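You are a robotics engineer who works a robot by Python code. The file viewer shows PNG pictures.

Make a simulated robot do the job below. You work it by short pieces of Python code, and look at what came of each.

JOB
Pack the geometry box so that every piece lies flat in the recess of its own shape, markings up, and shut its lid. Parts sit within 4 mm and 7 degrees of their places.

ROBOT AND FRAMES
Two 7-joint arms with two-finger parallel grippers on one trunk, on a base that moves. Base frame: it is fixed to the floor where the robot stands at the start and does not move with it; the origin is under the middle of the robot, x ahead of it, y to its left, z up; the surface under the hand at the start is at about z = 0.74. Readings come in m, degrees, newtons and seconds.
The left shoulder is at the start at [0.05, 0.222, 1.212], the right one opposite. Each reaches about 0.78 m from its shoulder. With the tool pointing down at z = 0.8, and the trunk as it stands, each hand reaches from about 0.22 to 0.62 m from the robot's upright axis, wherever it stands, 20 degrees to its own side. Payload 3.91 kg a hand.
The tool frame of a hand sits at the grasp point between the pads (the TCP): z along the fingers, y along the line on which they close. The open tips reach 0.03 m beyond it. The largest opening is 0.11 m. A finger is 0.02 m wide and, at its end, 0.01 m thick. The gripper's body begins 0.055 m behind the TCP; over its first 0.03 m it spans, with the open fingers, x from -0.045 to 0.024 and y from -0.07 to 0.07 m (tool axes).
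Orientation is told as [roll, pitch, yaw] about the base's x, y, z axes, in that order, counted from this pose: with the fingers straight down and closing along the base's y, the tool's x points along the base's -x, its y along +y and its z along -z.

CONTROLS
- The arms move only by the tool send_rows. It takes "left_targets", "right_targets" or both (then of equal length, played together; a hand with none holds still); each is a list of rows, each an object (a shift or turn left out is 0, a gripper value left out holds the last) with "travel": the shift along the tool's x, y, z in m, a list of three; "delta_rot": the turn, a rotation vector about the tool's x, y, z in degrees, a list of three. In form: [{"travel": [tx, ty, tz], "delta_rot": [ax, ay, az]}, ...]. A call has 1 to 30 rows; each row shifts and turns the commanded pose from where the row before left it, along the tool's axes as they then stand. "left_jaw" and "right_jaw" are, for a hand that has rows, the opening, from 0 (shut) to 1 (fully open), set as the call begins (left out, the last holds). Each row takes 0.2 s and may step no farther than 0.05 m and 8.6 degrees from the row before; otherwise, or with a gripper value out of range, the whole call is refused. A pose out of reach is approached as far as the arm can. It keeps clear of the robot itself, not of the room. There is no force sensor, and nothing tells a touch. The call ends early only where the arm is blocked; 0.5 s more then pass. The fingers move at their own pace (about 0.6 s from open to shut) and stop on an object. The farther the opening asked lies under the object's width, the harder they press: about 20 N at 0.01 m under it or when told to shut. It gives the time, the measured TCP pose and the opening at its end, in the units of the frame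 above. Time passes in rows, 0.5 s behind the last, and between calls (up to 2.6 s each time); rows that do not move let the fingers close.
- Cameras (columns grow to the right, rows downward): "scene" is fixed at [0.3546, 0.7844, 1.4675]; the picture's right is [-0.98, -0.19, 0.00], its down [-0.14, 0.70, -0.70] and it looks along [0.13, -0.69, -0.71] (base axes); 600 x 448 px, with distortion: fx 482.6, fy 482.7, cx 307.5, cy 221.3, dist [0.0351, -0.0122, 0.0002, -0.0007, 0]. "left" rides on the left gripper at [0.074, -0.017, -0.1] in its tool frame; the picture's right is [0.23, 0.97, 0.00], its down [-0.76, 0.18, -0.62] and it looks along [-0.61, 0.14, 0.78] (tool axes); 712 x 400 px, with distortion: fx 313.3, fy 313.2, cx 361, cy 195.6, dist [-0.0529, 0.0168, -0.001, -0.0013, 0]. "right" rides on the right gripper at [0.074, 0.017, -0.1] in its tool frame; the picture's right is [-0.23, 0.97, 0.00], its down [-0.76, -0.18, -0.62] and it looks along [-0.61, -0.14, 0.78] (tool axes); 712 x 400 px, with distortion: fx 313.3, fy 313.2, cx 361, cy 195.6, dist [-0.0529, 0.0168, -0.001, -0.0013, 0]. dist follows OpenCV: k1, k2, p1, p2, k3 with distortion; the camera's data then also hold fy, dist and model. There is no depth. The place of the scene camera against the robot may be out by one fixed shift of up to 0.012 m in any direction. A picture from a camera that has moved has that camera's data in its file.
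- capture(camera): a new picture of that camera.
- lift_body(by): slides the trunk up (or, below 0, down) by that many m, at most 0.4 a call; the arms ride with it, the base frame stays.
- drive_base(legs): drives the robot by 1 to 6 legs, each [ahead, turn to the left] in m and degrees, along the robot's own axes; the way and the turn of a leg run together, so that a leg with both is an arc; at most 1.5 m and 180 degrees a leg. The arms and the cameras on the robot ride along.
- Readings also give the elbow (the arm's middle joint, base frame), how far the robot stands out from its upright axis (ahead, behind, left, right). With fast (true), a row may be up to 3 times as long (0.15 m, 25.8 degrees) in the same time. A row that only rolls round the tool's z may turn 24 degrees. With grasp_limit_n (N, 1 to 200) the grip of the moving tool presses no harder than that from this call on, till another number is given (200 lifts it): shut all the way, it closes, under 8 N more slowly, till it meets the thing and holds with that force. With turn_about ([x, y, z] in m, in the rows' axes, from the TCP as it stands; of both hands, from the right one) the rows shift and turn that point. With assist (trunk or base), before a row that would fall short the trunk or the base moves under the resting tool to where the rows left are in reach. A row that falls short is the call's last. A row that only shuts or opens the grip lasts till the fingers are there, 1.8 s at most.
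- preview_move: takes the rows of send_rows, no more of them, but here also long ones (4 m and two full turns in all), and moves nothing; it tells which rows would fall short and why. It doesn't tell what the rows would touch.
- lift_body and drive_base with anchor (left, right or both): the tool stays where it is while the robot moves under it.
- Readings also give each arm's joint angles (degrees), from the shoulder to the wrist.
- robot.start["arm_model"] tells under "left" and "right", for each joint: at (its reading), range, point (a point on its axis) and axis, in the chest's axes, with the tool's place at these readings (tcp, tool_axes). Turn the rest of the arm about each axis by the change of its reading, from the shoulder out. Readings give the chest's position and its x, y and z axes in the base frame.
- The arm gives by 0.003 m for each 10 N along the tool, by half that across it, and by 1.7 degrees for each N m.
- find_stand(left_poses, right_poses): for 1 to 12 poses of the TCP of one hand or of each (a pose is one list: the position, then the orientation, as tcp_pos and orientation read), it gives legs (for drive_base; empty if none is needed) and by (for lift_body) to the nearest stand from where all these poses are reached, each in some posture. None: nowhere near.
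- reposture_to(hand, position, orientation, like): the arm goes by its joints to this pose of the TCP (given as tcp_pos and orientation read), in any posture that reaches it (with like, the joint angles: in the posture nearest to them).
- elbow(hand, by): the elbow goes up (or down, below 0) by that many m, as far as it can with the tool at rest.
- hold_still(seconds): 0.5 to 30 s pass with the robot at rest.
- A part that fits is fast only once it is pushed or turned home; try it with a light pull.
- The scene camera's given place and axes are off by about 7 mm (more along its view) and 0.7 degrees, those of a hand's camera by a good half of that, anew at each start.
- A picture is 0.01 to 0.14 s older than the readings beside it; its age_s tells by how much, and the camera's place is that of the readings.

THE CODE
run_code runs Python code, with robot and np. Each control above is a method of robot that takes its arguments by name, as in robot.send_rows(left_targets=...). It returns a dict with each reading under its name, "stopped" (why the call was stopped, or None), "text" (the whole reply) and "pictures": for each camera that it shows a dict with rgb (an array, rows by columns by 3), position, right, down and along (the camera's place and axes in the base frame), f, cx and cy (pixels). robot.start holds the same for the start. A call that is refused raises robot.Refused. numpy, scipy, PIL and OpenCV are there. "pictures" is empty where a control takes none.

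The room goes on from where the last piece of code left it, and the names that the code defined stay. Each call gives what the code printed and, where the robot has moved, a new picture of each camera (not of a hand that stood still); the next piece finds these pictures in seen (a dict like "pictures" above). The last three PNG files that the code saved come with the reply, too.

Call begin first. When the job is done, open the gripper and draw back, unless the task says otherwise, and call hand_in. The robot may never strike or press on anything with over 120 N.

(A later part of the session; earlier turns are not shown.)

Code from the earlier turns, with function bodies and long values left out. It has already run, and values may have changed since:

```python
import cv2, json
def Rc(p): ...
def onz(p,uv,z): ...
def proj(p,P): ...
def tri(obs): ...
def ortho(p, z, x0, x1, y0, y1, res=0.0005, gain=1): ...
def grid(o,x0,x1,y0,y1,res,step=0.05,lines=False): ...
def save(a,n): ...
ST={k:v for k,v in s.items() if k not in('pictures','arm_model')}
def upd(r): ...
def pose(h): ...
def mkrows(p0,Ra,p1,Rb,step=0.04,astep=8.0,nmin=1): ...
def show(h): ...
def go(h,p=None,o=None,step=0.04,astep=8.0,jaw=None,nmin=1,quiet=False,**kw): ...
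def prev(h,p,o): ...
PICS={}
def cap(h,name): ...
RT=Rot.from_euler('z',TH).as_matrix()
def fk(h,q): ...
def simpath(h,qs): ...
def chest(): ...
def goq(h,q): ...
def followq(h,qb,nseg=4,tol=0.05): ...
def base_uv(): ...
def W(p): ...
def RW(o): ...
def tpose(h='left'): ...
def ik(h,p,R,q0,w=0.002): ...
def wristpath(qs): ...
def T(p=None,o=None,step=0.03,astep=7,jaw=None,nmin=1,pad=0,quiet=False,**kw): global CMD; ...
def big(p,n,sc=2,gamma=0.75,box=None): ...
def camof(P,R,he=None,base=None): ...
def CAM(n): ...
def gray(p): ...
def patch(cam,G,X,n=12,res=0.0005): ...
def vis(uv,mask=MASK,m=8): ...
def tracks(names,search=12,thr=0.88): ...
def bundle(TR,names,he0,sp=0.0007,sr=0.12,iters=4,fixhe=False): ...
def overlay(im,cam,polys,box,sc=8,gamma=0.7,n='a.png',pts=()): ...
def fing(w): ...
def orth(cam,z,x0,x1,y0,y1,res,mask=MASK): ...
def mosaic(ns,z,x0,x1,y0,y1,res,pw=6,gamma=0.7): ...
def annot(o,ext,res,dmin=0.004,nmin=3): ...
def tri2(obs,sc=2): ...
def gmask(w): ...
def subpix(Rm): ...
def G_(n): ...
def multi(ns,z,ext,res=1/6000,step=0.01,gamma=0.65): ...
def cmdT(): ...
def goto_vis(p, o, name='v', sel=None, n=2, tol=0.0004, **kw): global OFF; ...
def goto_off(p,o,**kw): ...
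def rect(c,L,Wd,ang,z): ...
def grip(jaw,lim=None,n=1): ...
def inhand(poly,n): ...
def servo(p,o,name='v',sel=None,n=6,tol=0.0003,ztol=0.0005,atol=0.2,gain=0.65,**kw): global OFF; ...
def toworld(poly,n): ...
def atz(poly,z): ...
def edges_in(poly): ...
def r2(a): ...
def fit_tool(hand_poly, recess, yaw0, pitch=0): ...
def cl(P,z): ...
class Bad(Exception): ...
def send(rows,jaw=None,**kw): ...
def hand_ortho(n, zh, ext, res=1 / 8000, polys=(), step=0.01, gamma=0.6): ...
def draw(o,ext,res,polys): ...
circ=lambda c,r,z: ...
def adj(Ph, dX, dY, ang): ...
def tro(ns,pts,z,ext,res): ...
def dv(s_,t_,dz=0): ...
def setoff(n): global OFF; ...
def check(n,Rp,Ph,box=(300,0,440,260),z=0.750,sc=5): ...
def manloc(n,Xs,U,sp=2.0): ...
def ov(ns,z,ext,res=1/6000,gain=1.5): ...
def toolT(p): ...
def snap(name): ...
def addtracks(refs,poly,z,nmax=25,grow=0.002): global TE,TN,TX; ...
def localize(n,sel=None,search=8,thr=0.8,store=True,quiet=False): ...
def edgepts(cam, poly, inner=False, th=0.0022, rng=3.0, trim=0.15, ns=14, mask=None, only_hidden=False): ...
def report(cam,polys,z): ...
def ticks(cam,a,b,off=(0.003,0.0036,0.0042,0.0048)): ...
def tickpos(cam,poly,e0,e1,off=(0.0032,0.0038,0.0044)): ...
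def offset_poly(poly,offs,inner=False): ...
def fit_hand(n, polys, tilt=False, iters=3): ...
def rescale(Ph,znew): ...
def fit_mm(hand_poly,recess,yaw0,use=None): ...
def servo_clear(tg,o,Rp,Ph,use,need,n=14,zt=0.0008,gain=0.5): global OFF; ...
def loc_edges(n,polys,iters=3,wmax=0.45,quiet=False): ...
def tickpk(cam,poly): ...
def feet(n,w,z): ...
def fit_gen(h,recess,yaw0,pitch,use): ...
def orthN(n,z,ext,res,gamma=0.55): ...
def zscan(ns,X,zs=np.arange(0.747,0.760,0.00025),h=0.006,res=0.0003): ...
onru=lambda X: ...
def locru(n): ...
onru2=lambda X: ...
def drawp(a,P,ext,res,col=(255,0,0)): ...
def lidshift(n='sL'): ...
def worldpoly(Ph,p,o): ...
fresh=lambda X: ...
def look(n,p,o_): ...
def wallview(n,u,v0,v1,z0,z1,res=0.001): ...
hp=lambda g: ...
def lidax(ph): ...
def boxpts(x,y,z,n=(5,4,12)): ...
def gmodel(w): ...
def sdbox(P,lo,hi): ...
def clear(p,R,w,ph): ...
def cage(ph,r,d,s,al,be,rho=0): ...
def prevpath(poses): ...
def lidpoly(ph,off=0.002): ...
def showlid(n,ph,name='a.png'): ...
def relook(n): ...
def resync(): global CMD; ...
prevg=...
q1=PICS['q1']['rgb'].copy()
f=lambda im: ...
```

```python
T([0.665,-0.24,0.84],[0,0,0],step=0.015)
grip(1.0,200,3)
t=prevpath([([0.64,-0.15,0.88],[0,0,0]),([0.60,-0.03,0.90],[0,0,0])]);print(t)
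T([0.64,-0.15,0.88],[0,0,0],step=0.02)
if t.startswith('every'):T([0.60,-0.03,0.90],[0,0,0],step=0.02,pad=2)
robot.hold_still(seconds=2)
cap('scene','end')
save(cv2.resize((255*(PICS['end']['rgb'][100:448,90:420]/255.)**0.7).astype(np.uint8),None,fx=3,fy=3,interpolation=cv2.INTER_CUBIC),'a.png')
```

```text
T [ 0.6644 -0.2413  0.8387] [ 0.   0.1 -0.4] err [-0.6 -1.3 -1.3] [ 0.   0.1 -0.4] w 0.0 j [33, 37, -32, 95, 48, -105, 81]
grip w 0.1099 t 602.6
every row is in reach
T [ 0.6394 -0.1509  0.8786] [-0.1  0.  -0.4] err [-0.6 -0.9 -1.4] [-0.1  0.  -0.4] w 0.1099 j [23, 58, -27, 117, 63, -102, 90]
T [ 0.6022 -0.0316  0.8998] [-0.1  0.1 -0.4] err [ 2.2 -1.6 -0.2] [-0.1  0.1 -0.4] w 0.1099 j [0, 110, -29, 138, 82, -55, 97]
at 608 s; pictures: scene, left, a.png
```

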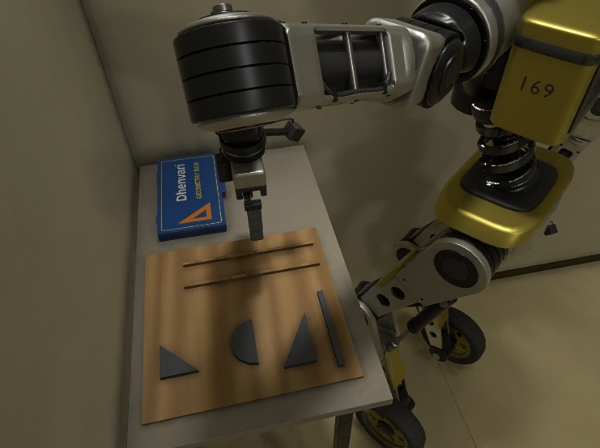

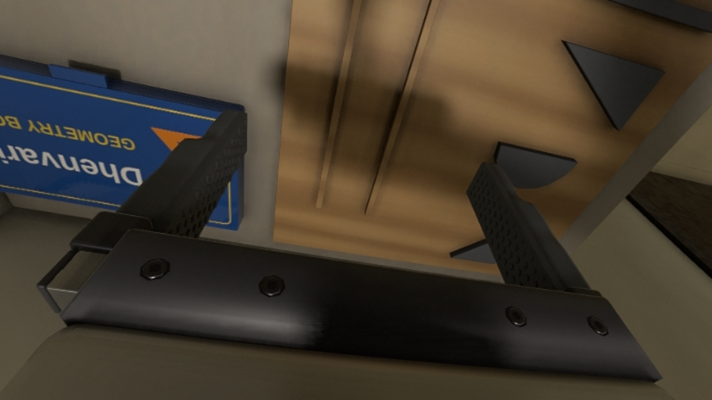

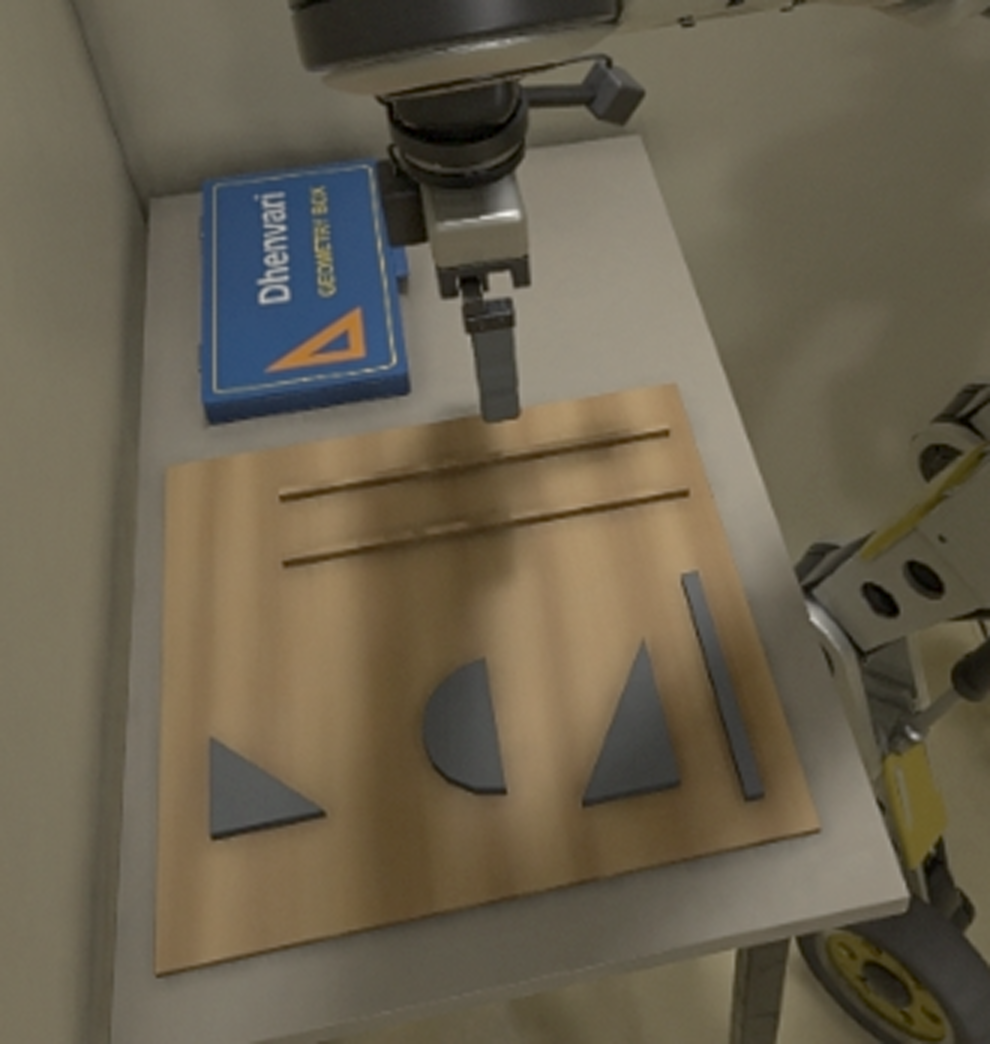

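Request:
hand_in()

```text
Handed in.
```

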